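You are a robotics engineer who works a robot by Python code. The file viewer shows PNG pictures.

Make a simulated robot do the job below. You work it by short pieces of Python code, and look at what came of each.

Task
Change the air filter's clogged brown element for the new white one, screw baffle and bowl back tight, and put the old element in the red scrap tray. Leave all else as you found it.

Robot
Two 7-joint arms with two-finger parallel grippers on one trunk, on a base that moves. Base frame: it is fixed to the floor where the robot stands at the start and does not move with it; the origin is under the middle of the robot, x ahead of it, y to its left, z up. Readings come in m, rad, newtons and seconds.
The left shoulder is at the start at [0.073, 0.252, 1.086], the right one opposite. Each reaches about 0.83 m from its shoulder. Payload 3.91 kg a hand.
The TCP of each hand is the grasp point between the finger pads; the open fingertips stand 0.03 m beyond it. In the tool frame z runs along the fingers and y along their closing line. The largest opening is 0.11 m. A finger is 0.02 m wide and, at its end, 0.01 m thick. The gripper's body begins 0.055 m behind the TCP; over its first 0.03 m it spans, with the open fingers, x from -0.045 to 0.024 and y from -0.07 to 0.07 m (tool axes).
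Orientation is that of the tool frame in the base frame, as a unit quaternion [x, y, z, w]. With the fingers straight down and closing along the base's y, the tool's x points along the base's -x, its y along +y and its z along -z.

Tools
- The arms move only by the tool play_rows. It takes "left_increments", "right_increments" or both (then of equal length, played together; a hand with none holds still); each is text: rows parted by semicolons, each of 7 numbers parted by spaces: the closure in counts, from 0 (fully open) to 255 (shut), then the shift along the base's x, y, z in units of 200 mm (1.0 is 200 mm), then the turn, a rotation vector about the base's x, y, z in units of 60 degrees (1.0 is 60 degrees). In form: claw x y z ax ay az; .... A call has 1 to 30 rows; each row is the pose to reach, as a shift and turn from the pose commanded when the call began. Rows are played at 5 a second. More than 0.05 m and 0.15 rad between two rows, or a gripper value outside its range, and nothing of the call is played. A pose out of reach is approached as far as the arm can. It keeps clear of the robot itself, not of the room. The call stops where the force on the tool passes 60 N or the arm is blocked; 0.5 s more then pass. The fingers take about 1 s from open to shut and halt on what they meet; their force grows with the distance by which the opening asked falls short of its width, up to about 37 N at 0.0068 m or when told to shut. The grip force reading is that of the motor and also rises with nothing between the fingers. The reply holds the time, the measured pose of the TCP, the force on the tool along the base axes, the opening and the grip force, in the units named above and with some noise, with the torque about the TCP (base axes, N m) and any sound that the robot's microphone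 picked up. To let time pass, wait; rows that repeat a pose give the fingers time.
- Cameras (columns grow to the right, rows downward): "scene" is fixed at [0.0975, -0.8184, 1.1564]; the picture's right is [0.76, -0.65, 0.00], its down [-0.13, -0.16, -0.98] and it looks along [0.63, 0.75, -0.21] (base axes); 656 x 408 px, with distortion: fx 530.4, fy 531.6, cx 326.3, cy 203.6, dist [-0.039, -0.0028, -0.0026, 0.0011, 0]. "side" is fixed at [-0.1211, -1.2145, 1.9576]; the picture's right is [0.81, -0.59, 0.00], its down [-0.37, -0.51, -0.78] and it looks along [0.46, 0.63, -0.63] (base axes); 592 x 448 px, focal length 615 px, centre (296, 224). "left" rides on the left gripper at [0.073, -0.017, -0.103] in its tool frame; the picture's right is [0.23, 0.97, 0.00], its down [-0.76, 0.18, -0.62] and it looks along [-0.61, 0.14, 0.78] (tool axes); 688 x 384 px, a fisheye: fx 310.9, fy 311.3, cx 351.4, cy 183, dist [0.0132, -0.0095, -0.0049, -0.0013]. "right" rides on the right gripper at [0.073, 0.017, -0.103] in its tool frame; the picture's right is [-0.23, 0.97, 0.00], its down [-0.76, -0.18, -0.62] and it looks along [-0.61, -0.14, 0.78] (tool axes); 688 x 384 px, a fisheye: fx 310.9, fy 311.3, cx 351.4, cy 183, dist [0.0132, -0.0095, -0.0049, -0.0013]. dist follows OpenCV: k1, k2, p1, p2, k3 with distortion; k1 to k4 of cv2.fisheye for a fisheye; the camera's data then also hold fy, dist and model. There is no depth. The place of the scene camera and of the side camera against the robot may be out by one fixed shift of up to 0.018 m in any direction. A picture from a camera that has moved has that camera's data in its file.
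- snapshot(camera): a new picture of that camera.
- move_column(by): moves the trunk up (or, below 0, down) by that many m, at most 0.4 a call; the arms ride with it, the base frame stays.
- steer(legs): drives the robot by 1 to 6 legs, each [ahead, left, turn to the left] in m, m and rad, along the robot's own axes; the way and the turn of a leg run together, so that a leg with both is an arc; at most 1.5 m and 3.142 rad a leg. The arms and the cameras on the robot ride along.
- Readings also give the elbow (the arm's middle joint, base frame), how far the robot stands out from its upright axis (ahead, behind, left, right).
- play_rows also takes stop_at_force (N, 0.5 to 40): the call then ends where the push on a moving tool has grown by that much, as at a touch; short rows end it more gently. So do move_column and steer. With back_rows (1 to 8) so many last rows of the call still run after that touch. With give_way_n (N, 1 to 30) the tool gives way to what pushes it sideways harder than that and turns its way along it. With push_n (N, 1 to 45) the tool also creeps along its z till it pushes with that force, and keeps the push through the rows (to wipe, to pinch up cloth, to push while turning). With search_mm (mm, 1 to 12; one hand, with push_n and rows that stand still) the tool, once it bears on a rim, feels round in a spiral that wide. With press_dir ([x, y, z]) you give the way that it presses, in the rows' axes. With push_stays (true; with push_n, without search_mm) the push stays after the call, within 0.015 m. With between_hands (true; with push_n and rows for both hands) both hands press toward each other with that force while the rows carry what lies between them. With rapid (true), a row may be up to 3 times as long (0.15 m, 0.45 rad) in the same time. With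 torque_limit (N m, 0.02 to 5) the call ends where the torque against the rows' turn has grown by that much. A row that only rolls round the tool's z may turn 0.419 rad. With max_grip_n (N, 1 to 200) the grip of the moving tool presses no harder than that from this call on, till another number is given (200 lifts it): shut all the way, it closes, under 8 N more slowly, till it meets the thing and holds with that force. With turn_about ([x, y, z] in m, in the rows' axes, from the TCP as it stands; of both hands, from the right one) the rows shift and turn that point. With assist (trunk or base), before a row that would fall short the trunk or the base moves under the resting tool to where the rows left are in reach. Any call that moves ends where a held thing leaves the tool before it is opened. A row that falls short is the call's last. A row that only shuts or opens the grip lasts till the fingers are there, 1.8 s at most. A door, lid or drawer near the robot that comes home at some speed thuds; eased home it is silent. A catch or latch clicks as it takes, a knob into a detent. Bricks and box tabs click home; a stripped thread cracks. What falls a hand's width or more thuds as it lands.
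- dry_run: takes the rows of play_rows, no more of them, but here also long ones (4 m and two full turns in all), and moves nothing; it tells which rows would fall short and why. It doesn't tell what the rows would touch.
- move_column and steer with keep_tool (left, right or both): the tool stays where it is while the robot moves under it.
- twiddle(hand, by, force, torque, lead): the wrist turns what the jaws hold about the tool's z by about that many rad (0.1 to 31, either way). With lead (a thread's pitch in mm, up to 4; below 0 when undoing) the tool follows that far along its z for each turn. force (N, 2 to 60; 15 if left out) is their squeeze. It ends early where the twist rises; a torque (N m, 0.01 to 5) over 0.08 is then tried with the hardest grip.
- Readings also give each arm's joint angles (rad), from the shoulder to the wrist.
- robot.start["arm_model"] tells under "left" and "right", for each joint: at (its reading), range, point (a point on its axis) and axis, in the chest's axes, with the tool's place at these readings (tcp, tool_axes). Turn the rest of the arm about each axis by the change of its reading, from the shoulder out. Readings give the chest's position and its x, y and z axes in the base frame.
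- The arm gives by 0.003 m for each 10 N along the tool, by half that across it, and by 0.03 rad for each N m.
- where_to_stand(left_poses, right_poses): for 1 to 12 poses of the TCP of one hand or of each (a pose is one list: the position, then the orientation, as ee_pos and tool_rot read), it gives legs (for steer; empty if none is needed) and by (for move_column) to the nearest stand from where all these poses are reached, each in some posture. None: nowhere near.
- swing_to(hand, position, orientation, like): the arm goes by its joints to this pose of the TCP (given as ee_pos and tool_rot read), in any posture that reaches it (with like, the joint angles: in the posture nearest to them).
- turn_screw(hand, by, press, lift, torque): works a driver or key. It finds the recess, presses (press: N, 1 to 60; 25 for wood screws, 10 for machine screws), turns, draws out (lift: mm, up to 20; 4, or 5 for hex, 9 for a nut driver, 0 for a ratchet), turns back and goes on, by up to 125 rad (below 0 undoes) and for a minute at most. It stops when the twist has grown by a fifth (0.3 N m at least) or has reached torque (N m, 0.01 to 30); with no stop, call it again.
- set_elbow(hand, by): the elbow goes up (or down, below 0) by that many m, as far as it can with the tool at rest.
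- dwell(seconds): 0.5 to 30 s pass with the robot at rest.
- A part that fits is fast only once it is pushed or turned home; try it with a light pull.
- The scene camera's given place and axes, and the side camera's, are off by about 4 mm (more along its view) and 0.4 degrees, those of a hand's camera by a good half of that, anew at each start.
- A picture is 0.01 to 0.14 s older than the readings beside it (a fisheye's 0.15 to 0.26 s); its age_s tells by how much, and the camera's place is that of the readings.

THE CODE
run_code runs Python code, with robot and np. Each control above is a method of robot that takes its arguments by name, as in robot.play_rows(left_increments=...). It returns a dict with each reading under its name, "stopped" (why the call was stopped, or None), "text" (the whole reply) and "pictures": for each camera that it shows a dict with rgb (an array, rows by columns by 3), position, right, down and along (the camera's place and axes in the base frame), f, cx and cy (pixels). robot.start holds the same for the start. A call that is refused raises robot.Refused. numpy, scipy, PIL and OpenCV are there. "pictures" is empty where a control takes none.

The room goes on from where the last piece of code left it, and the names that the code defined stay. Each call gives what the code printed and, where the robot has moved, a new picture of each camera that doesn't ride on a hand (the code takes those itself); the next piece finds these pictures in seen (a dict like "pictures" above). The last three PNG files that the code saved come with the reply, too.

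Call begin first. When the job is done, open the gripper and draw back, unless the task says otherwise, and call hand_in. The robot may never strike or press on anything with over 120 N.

Request:
begin()

```text
The code runs in /workdir/runs/start0.
clock: 0.0
left_ee_pos: [0.4314, 0.0296, 1.14]
left_tool_rot: [0.0, 1.0, 0.0, 0.001]
left_contact_force: [-0.7, -0.6, -0.6]
left_ft_torque: [0.0, 0.01, -0.02]
left_grip_width: 0.1102
left_grasp_force: 0.0
left_joint angles: [2.405, 0.236, -1.18, 1.611, 1.909, -1.998, 1.508]
left_elbow: [0.3851, 0.2997, 1.1943]
right_ee_pos: [0.3888, -0.3048, 1.1216]
right_tool_rot: [-0.001, 1.0, 0.0, -0.001]
right_contact_force: [-0.3, 0.6, 0.4]
right_ft_torque: [0.0, 0.0, 0.0]
right_grip_width: 0.11
right_grasp_force: 0.1
right_joint angles: [0.318, 2.265, 0.627, 2.023, 2.316, -1.534, 0.738]
right_elbow: [0.1477, -0.4955, 1.3014]
trunk travel left (down, up): [-0.35, 0.164]
robot x, y, heading: [-0.0018, 0.0014, -0.003]
stands out: [0.482, 0.306, 0.372, 0.577]
chest position: [0.0561, -0.0004, 1.0957]
chest axes: [[0.8595, 0.0, -0.5112], [0.0, 1.0, 0.0], [0.5112, 0.0, 0.8595]]
at 0 s; pictures: scene, side
```

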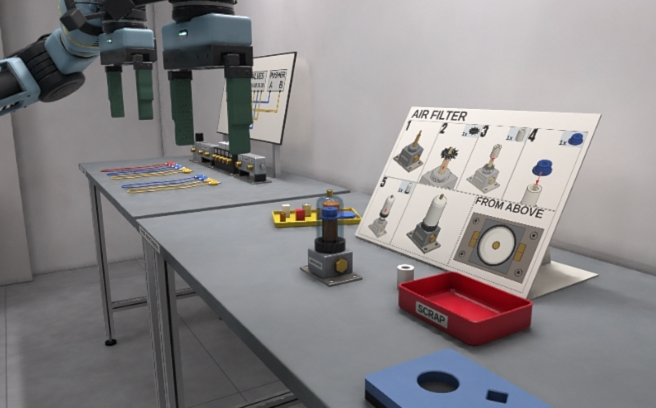

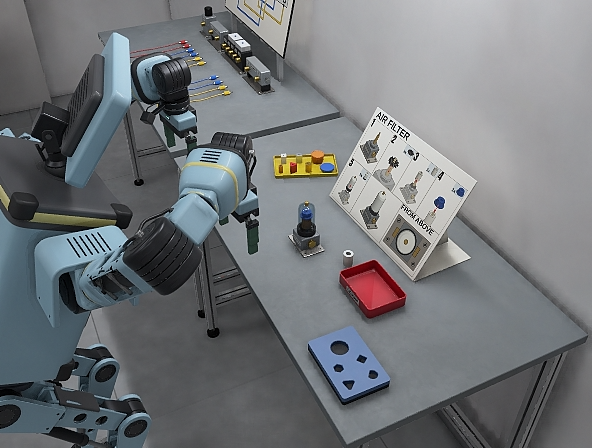

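```python
import numpy as np, cv2
from PIL import Image
print(robot.start.keys())
for k,v in robot.start['pictures'].items():
    print(k,{a:b for a,b in v.items() if a!='rgb'})
def save(rgb,name,crop=None,scale=1):
    im=Image.fromarray(np.asarray(rgb).astype(np.uint8))
    if crop: im=im.crop(crop)
    if scale!=1: im=im.resize((int(im.width*scale),int(im.height*scale)),Image.LANCZOS)
    im.save(name)
sc=robot.start['pictures']['scene']
save(sc['rgb'],'a.png',(260,90,620,350),3)
r=robot.snapshot(camera='right'); print(r.keys())
pr=r['pictures']['right']; print({a:b for a,b in pr.items() if a!='rgb'})
save(pr['rgb'],'b.png',None,1.5)
pl=robot.snapshot(camera='left')['pictures']['left']
save(pl['rgb'],'c.png',None,1.5)
print(robot.start['arm_model'])
```

```text
dict_keys(['stopped', 'text', 'clock', 'left_ee_pos', 'left_tool_rot', 'left_contact_force', 'left_ft_torque', 'left_grip_width', 'left_grasp_force', 'left_joint angles', 'left_elbow', 'right_ee_pos', 'right_tool_rot', 'right_contact_force', 'right_ft_torque', 'right_grip_width', 'right_grasp_force', 'right_joint angles', 'right_elbow', 'trunk travel left (down, up)', 'robot x, y, heading', 'stands out', 'chest position', 'chest axes', 'pictures', 'arm_model'])
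scene {'position': array([ 0.0975, -0.8184,  1.1564]), 'right': array([ 0.763 , -0.6464,  0.    ]), 'down': array([-0.1341, -0.1583, -0.9782]), 'along': array([ 0.6323,  0.7464, -0.2075]), 'f': 530.4, 'cx': 326.3, 'cy': 203.6, 'fy': 531.6, 'dist': array([-0.039 , -0.0028, -0.0026,  0.0011,  0.    ]), 'model': 'radial', 'age_s': 0.084}
right {'position': array([ 0.3161, -0.2879,  1.2227]), 'right': array([0.2285, 0.9736, 0.001 ]), 'down': array([ 0.7609, -0.1793,  0.6236]), 'along': array([ 0.6073, -0.1417, -0.7817]), 'f': 310.9, 'cx': 351.4, 'cy': 183.0, 'fy': 311.3, 'dist': array([ 0.0132, -0.0095, -0.0049, -0.0013]), 'model': 'fisheye', 'age_s': 0.223}
left {'position': array([0.3587, 0.0138, 1.2448]), 'right': array([-2.263e-01,  9.740e-01,  2.000e-04]), 'down': array([0.7623, 0.1771, 0.6225]), 'along': array([ 0.6064,  0.141 , -0.7826]), 'f': 310.9, 'cx': 351.4, 'cy': 183.0, 'fy': 311.3, 'dist': array([ 0.0132, -0.0095, -0.0049, -0.0013]), 'model': 'fisheye', 'age_s': 0.182}
side {'position': array([-0.1211, -1.2145,  1.9576]), 'right': array([ 0.8101, -0.5863,  0.    ]), 'down': array([-0.3668, -0.5068, -0.7801]), 'along': array([ 0.4574,  0.6319, -0.6257]), 'f': 615.4, 'cx': 296.0, 'cy': 224.0, 'age_s': 0.086}
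dict_keys(['stopped', 'text', 'taken', 'pictures'])
{'position': array([ 0.3161, -0.2879,  1.2227]), 'right': array([0.2285, 0.9736, 0.001 ]), 'down': array([ 0.7609, -0.1793,  0.6236]), 'along': array([ 0.6073, -0.1417, -0.7817]), 'f': 310.9, 'cx': 351.4, 'cy': 183.0, 'fy': 311.3, 'dist': array([ 0.0132, -0.0095, -0.0049, -0.0013]), 'model': 'fisheye', 'age_s': 0.223}
{'left': {'at': [2.40524, 0.2351, -1.18072, 1.61007, 1.90922, -1.9991, 1.50727], 'range': [[-1.15192, 2.96706], [-0.40143, 2.56563], [-2.56563, 2.56563], [0.03491, 2.51327], [-2.86234, 2.86234], [-2.00713, 2.00713], [-3.00197, 3.00197]], 'point': [[0.02, 0.182, 0.0], [0.02, 0.252, 0.0], [0.0852, 0.2753, 0.0719], [0.2332, 0.3026, 0.2523], [0.2367, 0.2192, 0.3123], [0.2027, 0.0296, 0.393], [0.2308, 0.0296, 0.3458]], 'axis': [[0.0, -1.0, 0.0], [-0.7409, 0.0, 0.6716], [-0.6531, -0.233, -0.7206], [0.7448, -0.3699, -0.5555], [0.1627, 0.9079, -0.3864], [-0.8578, -0.0634, -0.5101], [-0.5111, -0.0001, 0.8595]], 'slides': [False, False, False, False, False, False, False], 'tcp': [0.2998, 0.0296, 0.2297], 'tool_axes': [[-0.8595, 0.0, -0.5111], [0.0, 1.0, 0.0001], [0.5111, 0.0001, -0.8595]]}, 'right': {'at': [0.31765, 2.26631, 0.62622, 2.02231, 2.3157, -1.53432, 0.73897], 'range': [[-1.15192, 2.96706], [-0.40143, 2.56563], [-2.56563, 2.56563], [0.03491, 2.51327], [-2.86234, 2.86234], [-2.00713, 2.00713], [-3.00197, 3.00197]], 'point': [[0.02, -0.182, 0.0], [0.02, -0.252, 0.0], [0.0, -0.3287, 0.0608], [-0.0277, -0.4962, 0.223], [0.0394, -0.4459, 0.2824], [0.1759, -0.3053, 0.3548], [0.204, -0.3053, 0.3076]], 'axis': [[0.0, -1.0, 0.0], [-0.95, 0.0, -0.3123], [-0.2001, -0.7678, 0.6087], [-0.7511, 0.5191, 0.4079], [0.6534, 0.6729, 0.3467], [0.5787, -0.7393, 0.3444], [0.5115, 0.0001, -0.8593]], 'slides': [False, False, False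, False, False, False, False], 'tcp': [0.273, -0.3053, 0.1916], 'tool_axes': [[-0.8593, 0.0003, -0.5115], [0.0002, 1.0, 0.0002], [0.5115, 0.0001, -0.8593]]}}
at 0 s; pictures: a.png, b.png, c.png
```

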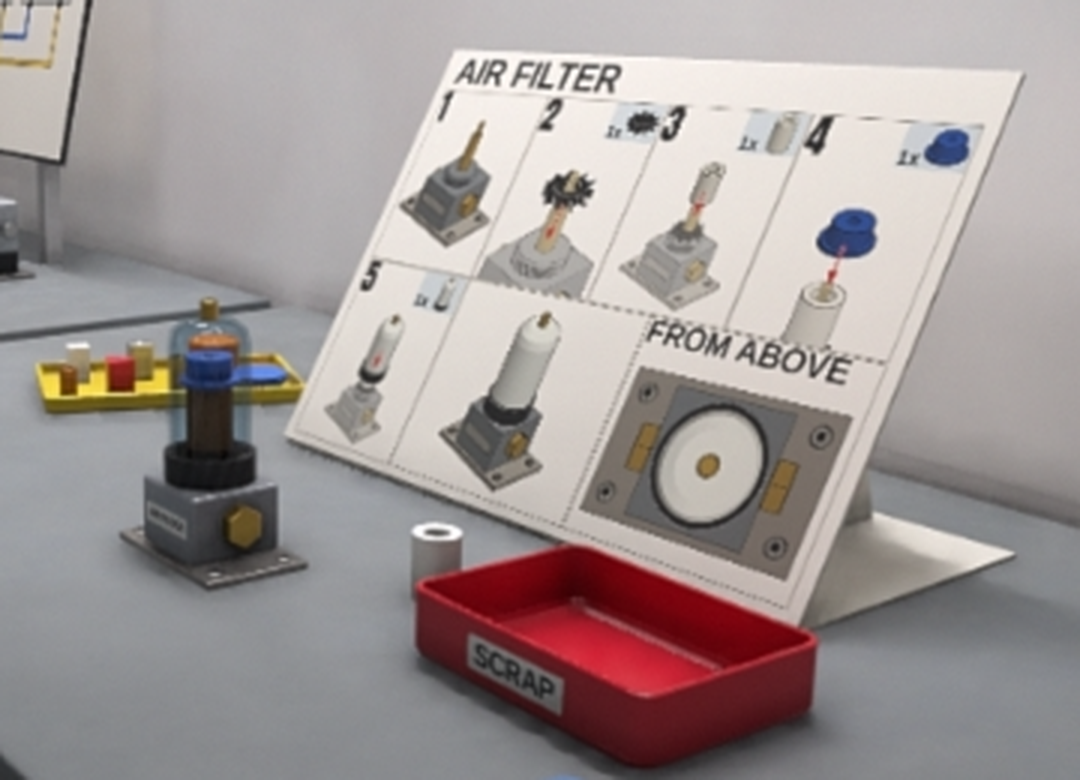

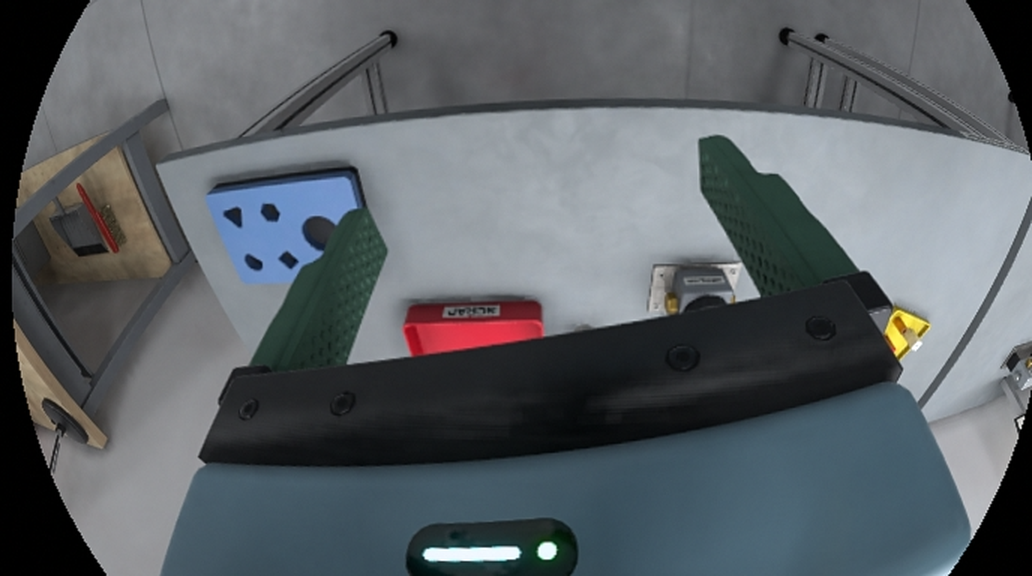

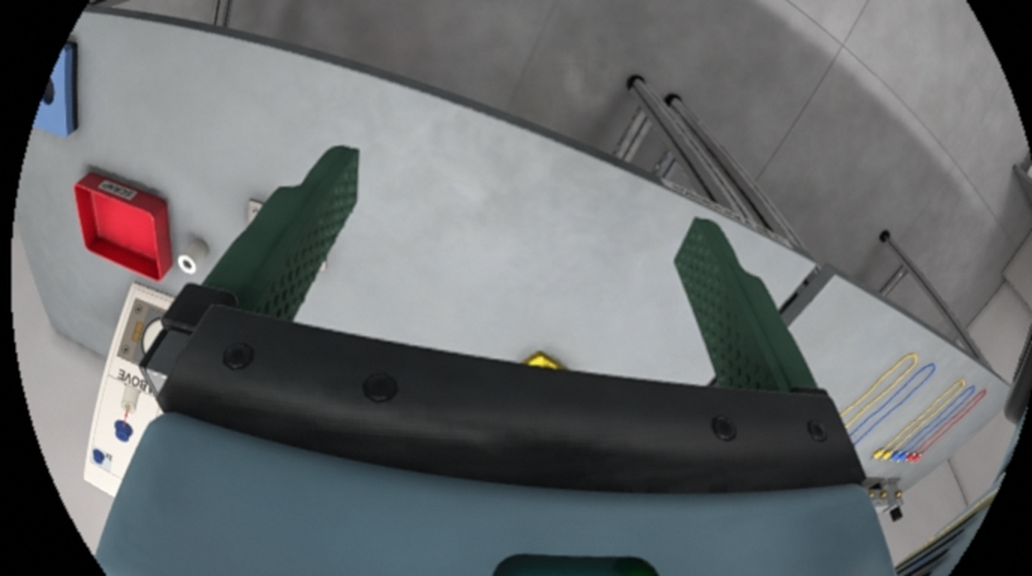

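```python
from scipy.spatial.transform import Rotation as R
def ray(c,u,v):
    f=c['f']; fy=c.get('fy',f)
    K=np.array([[f,0,c['cx']],[0,fy,c['cy']],[0,0,1.]])
    p=np.array([[[u,v]]],float)
    m=c.get('model')
    if m=='fisheye': x,y=cv2.fisheye.undistortPoints(p,K,np.array(c['dist'],float))[0,0]
    elif m=='radial': x,y=cv2.undistortPoints(p,K,np.array(c['dist'],float))[0,0]
    else: x,y=(u-c['cx'])/f,(v-c['cy'])/fy
    d=x*np.array(c['right'])+y*np.array(c['down'])+np.array(c['along'])
    return np.array(c['position']),d/np.linalg.norm(d)
def proj(c,P):
    P=np.atleast_2d(np.array(P,float))-np.array(c['position'])
    Q=np.stack([P@np.array(c['right']),P@np.array(c['down']),P@np.array(c['along'])],1)
    f=c['f']; fy=c.get('fy',f)
    K=np.array([[f,0,c['cx']],[0,fy,c['cy']],[0,0,1.]])
    m=c.get('model')
    if m=='fisheye':
        th=np.arctan2(np.hypot(Q[:,0],Q[:,1]),Q[:,2]); k=c['dist']
        td=th*(1+k[0]*th**2+k[1]*th**4+k[2]*th**6+k[3]*th**8); r=np.hypot(Q[:,0],Q[:,1])+1e-12
        return np.stack([c['cx']+f*td*Q[:,0]/r,c['cy']+fy*td*Q[:,1]/r],1)
    d=np.array(c['dist'],float) if m=='radial' else np.zeros(5)
    return cv2.projectPoints(Q,np.zeros(3),np.zeros(3),K,d)[0][:,0]
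def tri(*obs):
    A=np.zeros((3,3));b=np.zeros(3);rs=[]
    for c,u,v in obs:
        o,d=ray(c,u,v); M=np.eye(3)-np.outer(d,d);A+=M;b+=M@o;rs.append((o,M))
    p=np.linalg.solve(A,b)
    return p.round(4),[round(float(np.linalg.norm(M@(p-o))),4) for o,M in rs]
def onz(c,u,v,z):
    o,d=ray(c,u,v); return (o+d*(z-o[2])/d[2]).round(4)
sd=robot.start['pictures']['side']
save(sd['rgb'],'a.png',(270,180,430,330),6)
save(sc['rgb'],'b.png',(280,175,440,305),6)
```

```text
at 0 s; pictures: a.png, b.png
```

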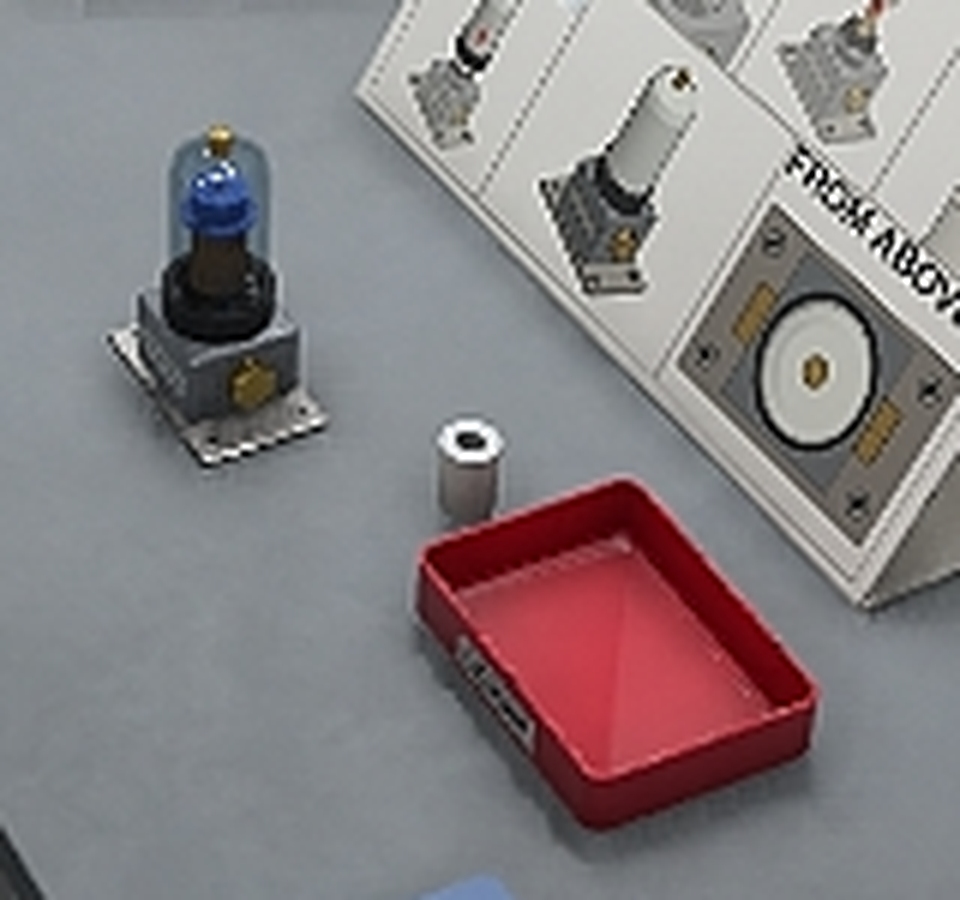

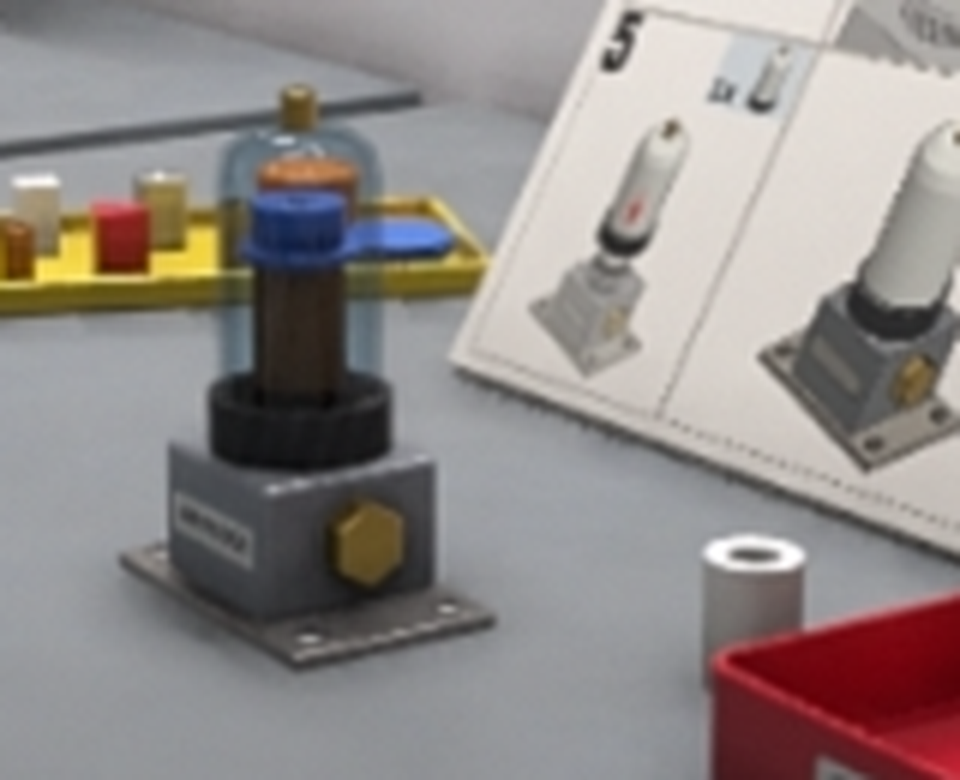

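```python
def S(x,y): return (sd,270+x/6-.5,180+y/6-.5)
def C(x,y): return (sc,280+x/6-.5,175+y/6-.5)
print('drain top',tri(S(221,131),C(298,91)))
print('new elem top',tri(S(469,441),C(755,554)))
print('plate near corner',tri(S(205,462),C(297,660)))
print('plate right corner',tri(S(328,418),C(494,618)))
print('plate left corner',tri(S(108,335),C(121,558)))
print('plug',tri(S(256,387),C(372,545)))
print('baffle top',tri(S(219,183),C(299,202)))
print('tray corner',tri(S(420,556),C(718,660)))
print('board corner',tri(S(357,92),C(450,362)))
def C3(x,y): return (sc,260+x/3-.5,90+y/3-.5)
print('tray near corner',tri(S(597,782),C3(640,696)))
print('tray right corner',tri(S(818,692),C3(815,636)))
print('tray far corner',tri(S(625,480),C3(575,546)))
print('board top left',tri((sd,378,108),C3(455,50)))
print('board top right',tri((sd,477,182),C3(1024,72)))
print('board bottom right',tri(S(865,608),C3(800,625)))
```

```text
drain top (array([ 0.6522, -0.1809,  0.9994]), [0.0066, 0.0066])
new elem top (array([ 0.694 , -0.3101,  0.8918]), [0.0056, 0.0056])
plate near corner (array([ 0.613 , -0.2255,  0.8595]), [0.0059, 0.0059])
plate right corner (array([ 0.6782, -0.2316,  0.8572]), [0.0057, 0.0057])
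plate left corner (array([ 0.6293, -0.1281,  0.8589]), [0.0055, 0.0055])
plug (array([ 0.6466, -0.2176,  0.8815]), [0.0063, 0.0063])
baffle top (array([ 0.6545, -0.1779,  0.968 ]), [0.0061, 0.0061])
tray corner (array([ 0.6311, -0.3541,  0.8912]), [0.0054, 0.0054])
board corner (array([ 0.8391, -0.0457,  0.8619]), [0.0076, 0.0076])
tray near corner (array([ 0.6089, -0.4918,  0.8883]), [0.0065, 0.0065])
tray right corner (array([ 0.7143, -0.5074,  0.8894]), [0.0063, 0.0063])
tray far corner (array([ 0.7351, -0.3659,  0.8891]), [0.0061, 0.0061])
board top left (array([ 0.9808, -0.0712,  1.1228]), [0.0112, 0.0112])
board top right (array([ 0.9321, -0.4825,  1.1214]), [0.0089, 0.0089])
board bottom right (array([ 0.7877, -0.4627,  0.8608]), [0.0075, 0.0075])
at 0 s; pictures: none, as the robot has not moved
```

```python
ST={'r':robot.start}
DOWN=R.from_quat([0,1,0,0])
def yaw(deg): return R.from_euler('z',deg,degrees=True)*DOWN
CL={'left':0,'right':0}
def upd(r):
    if 'right_ee_pos' in r: ST['r']=r
    return r
def pose(h='right'):
    r=ST['r']; return np.array(r[h+'_ee_pos'],float),R.from_quat(r[h+'_tool_rot'])
def rep(r,h='right'):
    p=np.array(r[h+'_ee_pos']);q=R.from_quat(r[h+'_tool_rot'])
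    e=(q*DOWN.inv()).as_euler('xyz',degrees=True).round(2)
    print(h,'t',r['clock'],'p',p,'rpy',e,'F',r[h+'_contact_force'],'T',r[h+'_ft_torque'],'w',r[h+'_grip_width'],'gf',r[h+'_grasp_force'],'stop',r['stopped'])
    ex=[l for l in r['text'].split('\n') if not any(l.startswith(k) for k in ('clock','left_','right_','trunk','robot x','stands','chest'))]
    ex=[l for l in ex if l.strip()]
    if ex: print('   |',' | '.join(ex))
def rows(dp,rv,n,cl,hold=0):
    out=[]
    for i in list(range(1,n+1))+[n]*hold:
        s=i/n
        out.append(' '.join([str(int(cl))]+['%.5f'%x for x in dp*s/0.2]+['%.5f'%x for x in rv*s/(np.pi/3)]))
    return '; '.join(out)
def rel(dp=(0,0,0),rv=(0,0,0),h='right',cl=None,step=0.03,astep=0.12,hold=0,quiet=False,**kw):
    dp=np.array(dp,float);rv=np.array(rv,float)
    if cl is not None: CL[h]=cl
    n=max(1,int(np.ceil(np.linalg.norm(dp)/step)),int(np.ceil(np.linalg.norm(rv)/astep)))
    assert n+hold<=30,n
    r=upd(robot.play_rows(**{h+'_increments':rows(dp,rv,n,CL[h],hold)},**kw))
    if not quiet: rep(r,h)
    return r
def go(p,rot=None,h='right',**kw):
    p0,q0=pose(h)
    rv=np.zeros(3) if rot is None else (rot*q0.inv()).as_rotvec()
    return rel(np.array(p,float)-p0,rv,h,**kw)
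def snap(c='right'):
    return robot.snapshot(camera=c)['pictures'][c]
r=go([0.62,-0.18,1.10],DOWN,hold=1)
print(r['text'])
print(r['pictures'].keys())
v1=snap(); save(v1['rgb'],'a.png',None,2)
```

```text
right t 2.2 p [ 0.5632 -0.2113  1.1032] rpy [0.11 0.   0.  ] F [0.7, 0.1, 0.6] T [0.04, 0.01, -0.01] w 0.11 gf 0.1 stop None
   | right hand out of reach, approached as far as the arm can: row 7 (row 7: joint 2 at its end (1 is at the shoulder); short by 0.006 m and 0.0 rad) | right joints allow a turn about the tool's z of: [2.094, -3.84]
clock: 2.2
left_ee_pos: [0.4313, 0.0294, 1.1403]
left_tool_rot: [0.0, 1.0, 0.0, 0.001]
left_contact_force: [0.2, -1.2, 0.0]
left_ft_torque: [0.01, 0.03, -0.02]
left_grip_width: 0.1102
left_grasp_force: 0.1
left_joint angles: [2.407, 0.236, -1.18, 1.609, 1.909, -2.0, 1.508]
left_elbow: [0.3852, 0.3011, 1.1947]
right_ee_pos: [0.5632, -0.2113, 1.1032]
right_tool_rot: [0.0, 1.0, 0.001, 0.0]
right_contact_force: [0.7, 0.1, 0.6]
right_ft_torque: [0.04, 0.01, -0.01]
right_grip_width: 0.11
right_grasp_force: 0.1
right_joint angles: [-0.658, 2.562, 1.616, 1.368, 1.838, -1.873, 0.84]
right_elbow: [0.3455, -0.4104, 1.1944]
right hand out of reach, approached as far as the arm can: row 7 (row 7: joint 2 at its end (1 is at the shoulder); short by 0.006 m and 0.0 rad)
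right joints allow a turn about the tool's z of: [2.094, -3.84]
trunk travel left (down, up): [-0.35, 0.164]
robot x, y, heading: [-0.0018, 0.0014, -0.003]
stands out: [0.615, 0.306, 0.372, 0.479]
chest position: [0.056, -0.0005, 1.0956]
chest axes: [[0.8595, 0.0, -0.5111], [0.0001, 1.0, 0.0001], [0.5111, -0.0001, 0.8595]]
dict_keys([])
at 2 s; pictures: scene, side, a.png
```

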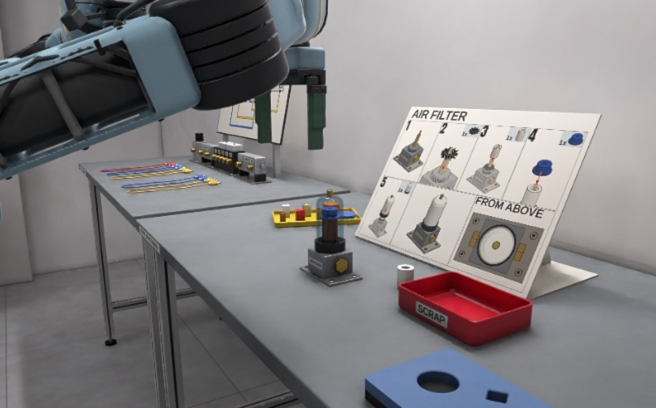

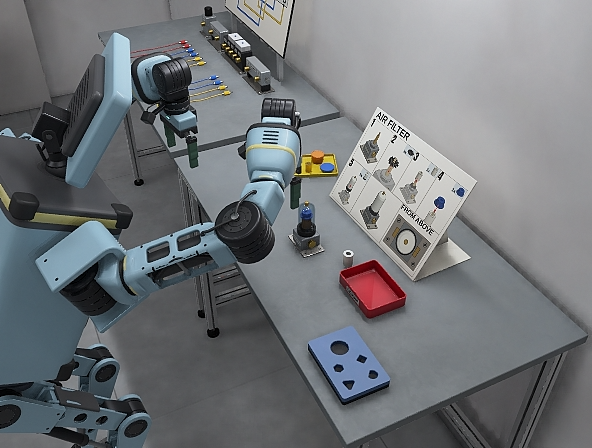

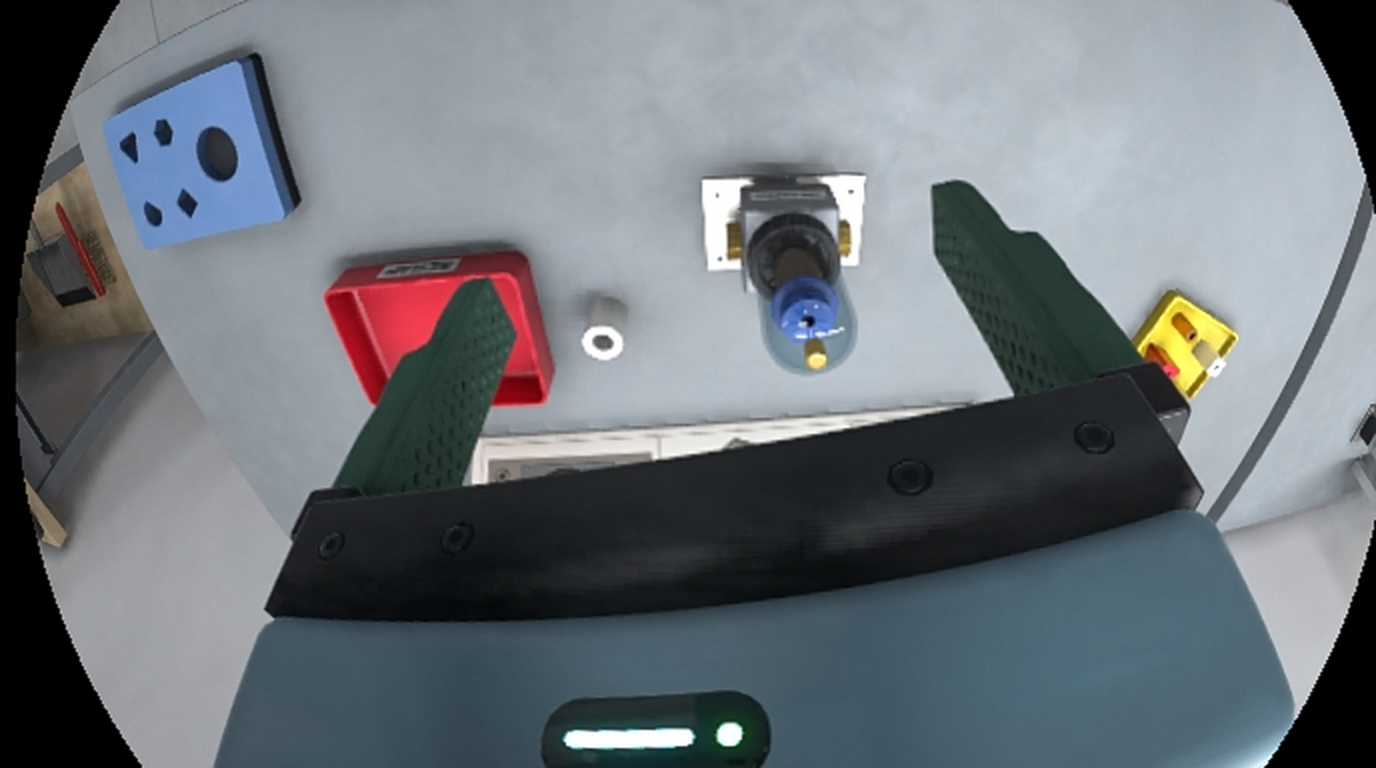

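```python
q=[0,1,0,0]
poses=[[0.652,-0.181,1.12]+q,[0.652,-0.181,0.92]+q,[0.694,-0.31,0.88]+q,[0.694,-0.31,1.05]+q,[0.67,-0.43,0.9]+q,[0.67,-0.43,1.05]+q,[0.53,-0.2,0.88]+q,[0.53,-0.3,1.1]+q]
w=robot.where_to_stand(right_poses=poses); print(w['text'])
p0,_=pose()
for t in ([0.652,-0.181,1.12],[0.652,-0.181,0.95],[0.694,-0.31,0.9]):
    d=robot.dry_run(right_increments=rows(np.array(t)-p0,np.zeros(3),6,0)); print(t,d['text'])
```

```text
legs: [[0.15, 0.0, 0.0]]
by: 0.0
[0.652, -0.181, 1.12] right hand would fall short: row 1, 2, 3, 4, 5, 6 (row 1: joint 2 at its end (1 is at the shoulder); short by 0.015 m and 0.0 rad; another posture of the arm reaches the last pose; with assist the robot looks for a place from which the rows are in reach)
[0.652, -0.181, 0.95] right hand would fall short: row 1, 2, 3, 4, 5, 6 (row 1: joint 2 at its end (1 is at the shoulder); short by 0.02 m and 0.0 rad; another posture of the arm reaches the last pose; with assist the robot looks for a place from which the rows are in reach)
[0.694, -0.31, 0.9] right hand would fall short: row 4, 5, 6 (row 4: joint 2 at its end (1 is at the shoulder); short by 0.032 m and 0.0 rad; another posture of the arm reaches the last pose; with assist the robot looks for a place from which the rows are in reach)
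at 2 s; pictures: scene, side
```

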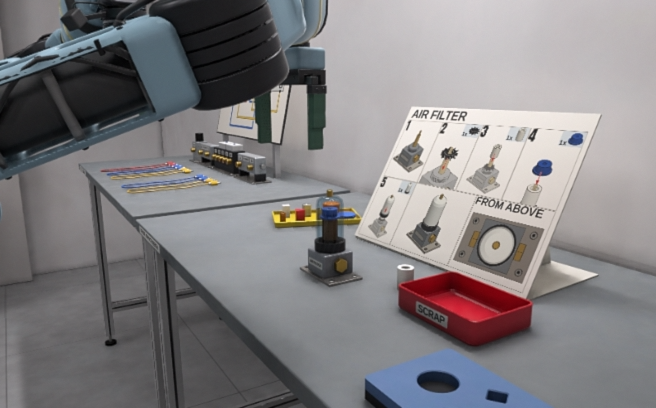

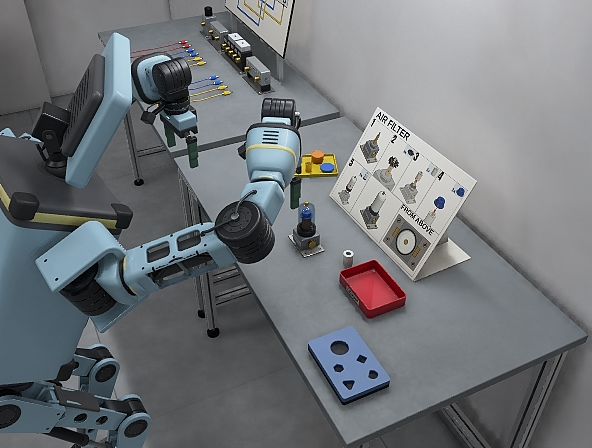

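```python
for uv in [(347,443),(176,158),(260,300),(585,335)]: print(uv,onz(sd,*uv,0.855))
print(onz(sc,137,218,0.855),onz(sc,330,405,0.855))
AM=robot.start['arm_model']
def fk(h,qj,cp=None,ca=None,allp=False):
    m=AM[h]; T=np.eye(4); pts=[]
    for i in range(7):
        ax=np.array(m['axis'][i]);ax/=np.linalg.norm(ax);pt=np.array(m['point'][i])
        pts.append((T@np.r_[pt,1])[:3])
        Rm=R.from_rotvec(ax*(qj[i]-m['at'][i])).as_matrix()
        A=np.eye(4);A[:3,:3]=Rm;A[:3,3]=pt-Rm@pt; T=T@A
    p=(T@np.r_[m['tcp'],1])[:3]; Rt=T[:3,:3]@np.array(m['tool_axes']).T
    if cp is None: cp=np.array(ST['r']['chest position']);ca=np.array(ST['r']['chest axes'])
    C_=np.array(ca).T
    if allp: return cp+C_@p,C_@Rt,[cp+C_@x for x in pts]
    return cp+C_@p,C_@Rt
print(fk('right',ST['r']['right_joint angles']))
from scipy.optimize import least_squares
def ik(h,p,rot,cp,ca,q0,wm=0.003):
    rg=np.array(AM[h]['range']);mid=rg.mean(1);half=(rg[:,1]-rg[:,0])/2
    def f(q):
        pp,Rm=fk(h,q,cp,ca)
        return np.r_[(pp-p)*10,(R.from_matrix(Rm)*rot.inv()).as_rotvec()*2,wm*10*((q-mid)/half)**4]
    s=least_squares(f,np.clip(q0,rg[:,0]+1e-3,rg[:,1]-1e-3),bounds=(rg[:,0],rg[:,1]),max_nfev=80)
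    q=s.x; return q,np.linalg.norm(s.fun[:6]),np.min(np.minimum(q-rg[:,0],rg[:,1]-q))
cp0=np.array(ST['r']['chest position']);ca0=np.array(ST['r']['chest axes'])
q0=np.array(ST['r']['right_joint angles'])
for dx,dy,dz in [(0,0,0),(0.1,0,0),(0.15,0,0),(0.1,0,0.1),(0.1,0.1,0),(0.1,0.1,0.1),(0.15,0.1,0.1)]:
    out=[]
    for t in poses:
        qq,e,mg=ik('right',np.array(t[:3]),DOWN,cp0+[dx,dy,dz],ca0,q0); out.append((round(e,3),round(mg,2)))
    print(dx,dy,dz,[(float(a),float(b)) for a,b in out])
```

```text
(347, 443) [ 0.3598 -0.7226  0.855 ]
(176, 158) [0.568 0.414 0.855]
(260, 300) [ 0.4358 -0.2928  0.855 ]
(585, 335) [ 0.9891 -0.833   0.855 ]
[0.5532 0.4338 0.855 ] [ 0.4015 -0.4651  0.855 ]
(array([ 0.56334787, -0.2129102 ,  1.10475759]), array([[-0.99998889,  0.0033201 ,  0.00182434],
       [ 0.00330024,  0.99999326,  0.00171938],
       [-0.00181856,  0.00170889, -0.99999294]]))
0 0 0 [(0.648, 0.0), (0.401, 0.0), (0.229, 0.0), (0.362, 0.0), (0.002, 0.02), (0.097, 0.0), (0.001, 0.09), (0.001, 0.2)]
0.1 0 0 [(0.129, 0.0), (0.001, 0.02), (0.001, 0.16), (0.001, 0.12), (0.0, 0.35), (0.0, 0.29), (0.0, 0.21), (0.0, 0.35)]
0.15 0 0 [(0.001, 0.02), (0.001, 0.1), (0.0, 0.26), (0.0, 0.23), (0.0, 0.46), (0.0, 0.39), (0.0, 0.19), (0.0, 0.41)]
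0.1 0 0.1 [(0.001, 0.0), (0.001, 0.0), (0.001, 0.1), (0.001, 0.16), (0.0, 0.29), (0.0, 0.35), (0.001, 0.15), (0.0, 0.43)]
0.1 0.1 0 [(0.001, 0.11), (0.0, 0.21), (0.0, 0.27), (0.001, 0.22), (0.0, 0.39), (0.0, 0.31), (0.0, 0.37), (0.0, 0.41)]
0.1 0.1 0.1 [(0.001, 0.19), (0.001, 0.17), (0.001, 0.21), (0.0, 0.27), (0.0, 0.34), (0.0, 0.39), (0.0, 0.35), (0.0, 0.53)]
0.15 0.1 0.1 [(0.0, 0.28), (0.0, 0.25), (0.0, 0.31), (0.0, 0.39), (0.0, 0.47), (0.0, 0.52), (0.0, 0.26), (0.0, 0.36)]
at 2 s; pictures: none, as the robot has not moved
```

```python
r=upd(robot.move_column(by=0.06)); rep(r); print(r['chest position'],r['chest axes'],r['stands out'])
r=upd(robot.steer(legs=[[0.13,0.12,0.0]])); rep(r); print(r['text'])
```

```text
right t 3.5 p [ 0.5497 -0.2128  1.2036] rpy [ 0.25 -4.81 -0.58] F [0.4, 0.7, -0.3] T [-0.02, 0.02, 0.01] w 0.11 gf 0.1 stop None
   | the right hand was carried 0.013 m aside
[0.0447, -0.001, 1.1528] [[0.898, 0.0, -0.4401], [0.0, 1.0, 0.0001], [0.4401, 0.0, 0.898]] [0.592, 0.288, 0.37, 0.48]
right t 5.4 p [ 0.6783 -0.096   1.2041] rpy [ 0.37 -4.93 -0.7 ] F [0.4, 0.1, -0.4] T [0.02, 0.02, 0.01] w 0.11 gf 0.1 stop None
clock: 5.4
left_ee_pos: [0.56, 0.148, 1.2008]
left_tool_rot: [0.001, 1.0, 0.0, 0.0]
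left_contact_force: [0.7, -0.2, -0.6]
left_ft_torque: [0.02, 0.05, -0.04]
left_grip_width: 0.1102
left_grasp_force: 0.0
left_joint angles: [2.316, 0.225, -1.175, 1.566, 1.885, -2.014, 1.47]
left_elbow: [0.5047, 0.4185, 1.2507]
right_ee_pos: [0.6783, -0.096, 1.2041]
right_tool_rot: [0.006, 0.999, 0.003, 0.043]
right_contact_force: [0.4, 0.1, -0.4]
right_ft_torque: [0.02, 0.02, 0.01]
right_grip_width: 0.11
right_grasp_force: 0.1
right_joint angles: [-0.588, 2.56, 1.504, 1.367, 1.906, -1.813, 0.826]
right_elbow: [0.4452, -0.2892, 1.2924]
trunk travel left (down, up): [-0.407, 0.107]
robot x, y, heading: [0.1287, 0.1167, -0.003]
stands out: [0.59, 0.288, 0.369, 0.481]
chest position: [0.1726, 0.1186, 1.153]
chest axes: [[0.8985, -0.0018, -0.4389], [0.0025, 1.0, 0.0008], [0.4389, -0.0018, 0.8985]]
at 5 s; pictures: scene, side
```

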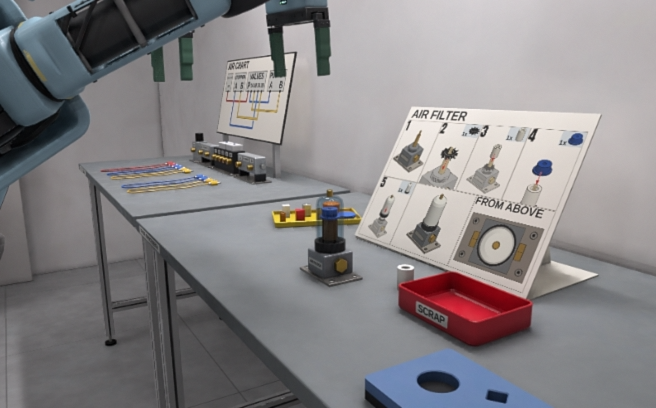

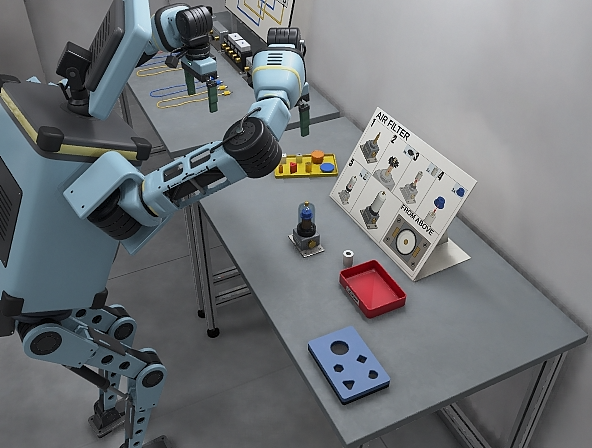

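```python
r=go([0.63,-0.181,1.08],DOWN,hold=1); print(r['right_joint angles'],r['chest position'])
v2=snap(); save(v2['rgb'],'a.png',None,2)
```

```text
right t 7.6 p [ 0.6318 -0.1788  1.0814] rpy [-0.11  0.23 -0.11] F [0.4, -0.5, 0.1] T [-0.01, 0.03, 0.02] w 0.11 gf 0.0 stop None
   | right joints allow a turn about the tool's z of: [2.269, -3.84]
[-0.703, 2.225, 1.395, 1.733, 1.841, -1.684, 0.812] [0.1737, 0.12, 1.1521]
at 8 s; pictures: scene, side, a.png
```

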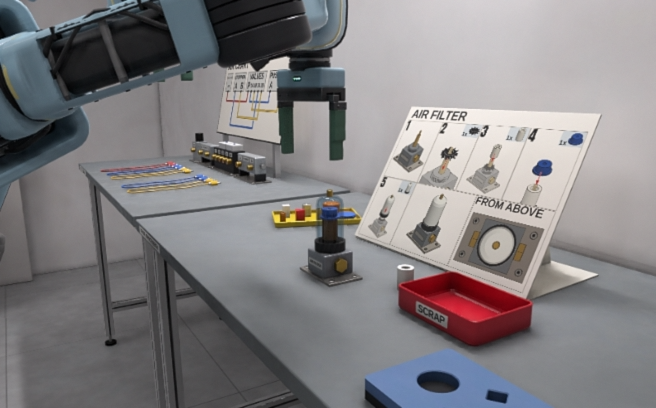

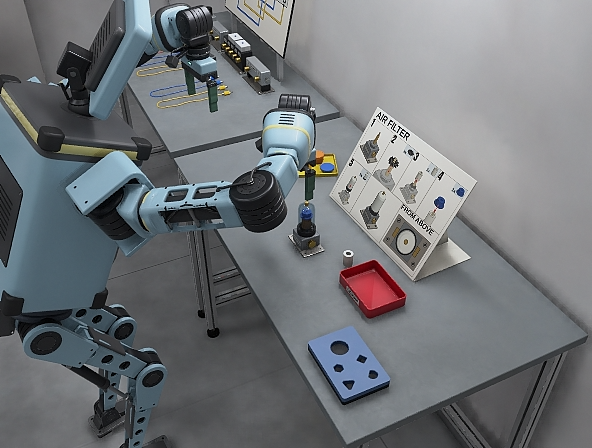

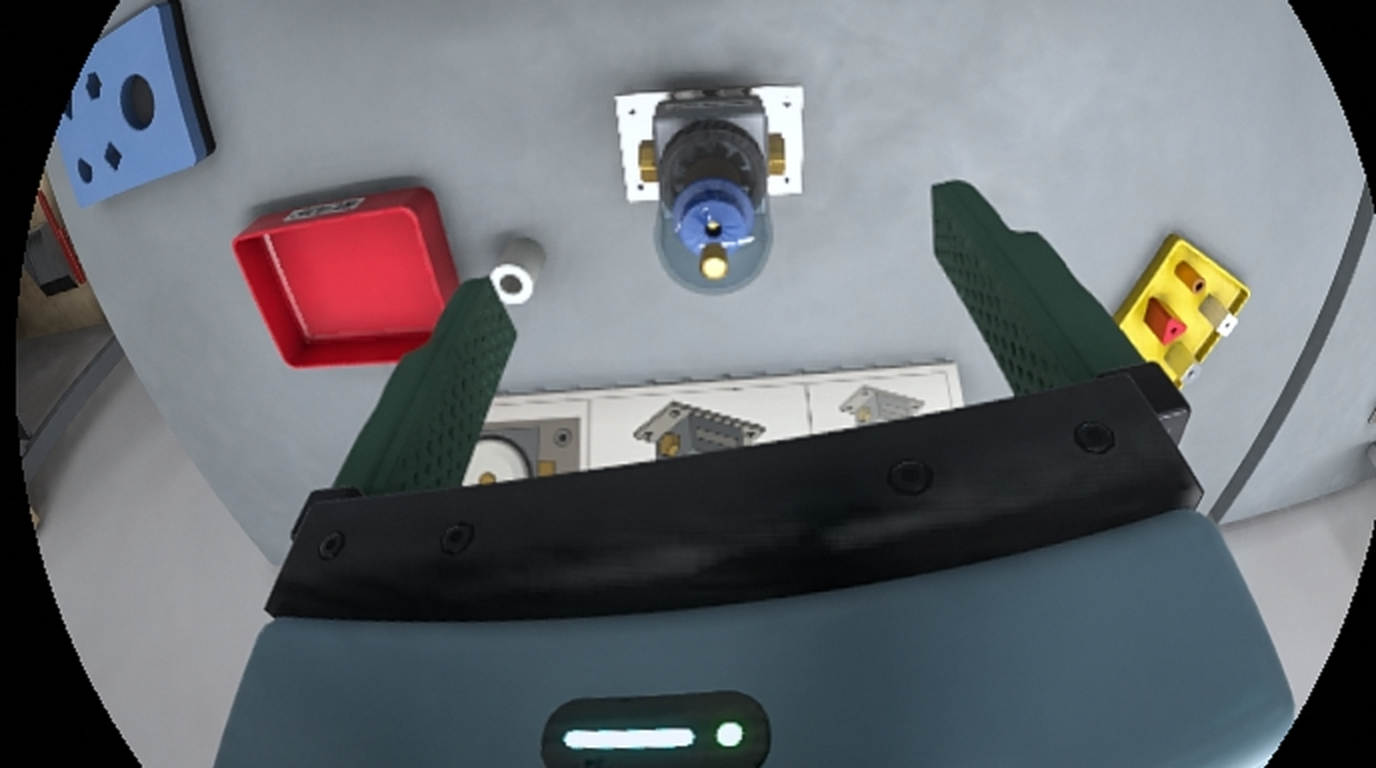

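```python
V={}
def shot(name,c='right'):
    robot.dwell(seconds=0.5)
    r=upd(robot.dwell(seconds=0.5))
    v=snap(c); v['tcp']=np.array(r['right_ee_pos']); v['q']=R.from_quat(r['right_tool_rot']); V[name]=v; return v
def tile(vs,crop,scale,name,cols=None):
    ims=[Image.fromarray(v['rgb']).crop(crop).resize((int((crop[2]-crop[0])*scale),int((crop[3]-crop[1])*scale)),Image.BICUBIC) for v in vs]
    cols=cols or len(ims); w,h=ims[0].size; n=(len(ims)+cols-1)//cols
    o=Image.new('RGB',(w*cols,h*n))
    for i,m in enumerate(ims): o.paste(m,((i%cols)*w,(i//cols)*h))
    o.save(name)
print(tri((v1,816/2-.25,360/2-.25),(v2,714/2-.25,267/2-.25)))
go([0.652,-0.181,1.05],yaw(0),hold=1); shot('a0')
go([0.652,-0.181,1.05],yaw(-90),hold=1,astep=0.14); shot('a1')
go([0.652,-0.181,1.05],yaw(0),hold=1,astep=0.14);
go([0.652,-0.181,1.05],yaw(90),hold=1,astep=0.14); shot('a2')
go([0.652,-0.181,1.05],yaw(180),hold=1,astep=0.14); shot('a3')
tile([V['a0'],V['a1'],V['a2'],V['a3']],(280,10,440,190),4,'a.png',2)
```

```text
(array([ 0.6626, -0.1841,  0.9948]), [0.0016, 0.0016])
right t 8.5 p [ 0.6508 -0.182   1.0497] rpy [ 0.23 -0.    0.23] F [-0.3, -0.7, 0.6] T [0.0, -0.03, -0.02] w 0.11 gf 0.0 stop None
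   | right joints allow a turn about the tool's z of: [2.269, -3.665]
right t 12.3 p [ 0.6514 -0.1804  1.0507] rpy [-8.000e-02 -8.000e-02 -9.032e+01] F [0.1, 1.0, 0.0] T [0.05, -0.02, 0.0] w 0.11 gf 0.0 stop None
   | right joints allow a turn about the tool's z of: [0.698, -5.236]
right t 16.1 p [ 0.6518 -0.1816  1.0506] rpy [-0.   -0.23  0.23] F [0.3, 0.5, 1.0] T [-0.01, -0.01, -0.01] w 0.11 gf 0.0 stop None
   | right joints allow a turn about the tool's z of: [2.269, -3.665]
right t 18.8 p [ 0.6513 -0.1817  1.0486] rpy [-4.100e-01  8.000e-02  8.984e+01] F [0.7, 0.1, -1.1] T [-0.01, -0.05, 0.01] w 0.11 gf 0.0 stop None
   | right joints allow a turn about the tool's z of: [3.84, -2.094]
right t 22.5 p [ 0.6532 -0.1811  1.0498] rpy [ 2.3000e-01  1.1000e-01 -1.7989e+02] F [0.6, -0.3, 0.9] T [0.01, 0.02, -0.02] w 0.11 gf 0.0 stop None
   | right joints allow a turn about the tool's z of: [5.411, -0.524]
at 24 s; pictures: scene, side, a.png
```

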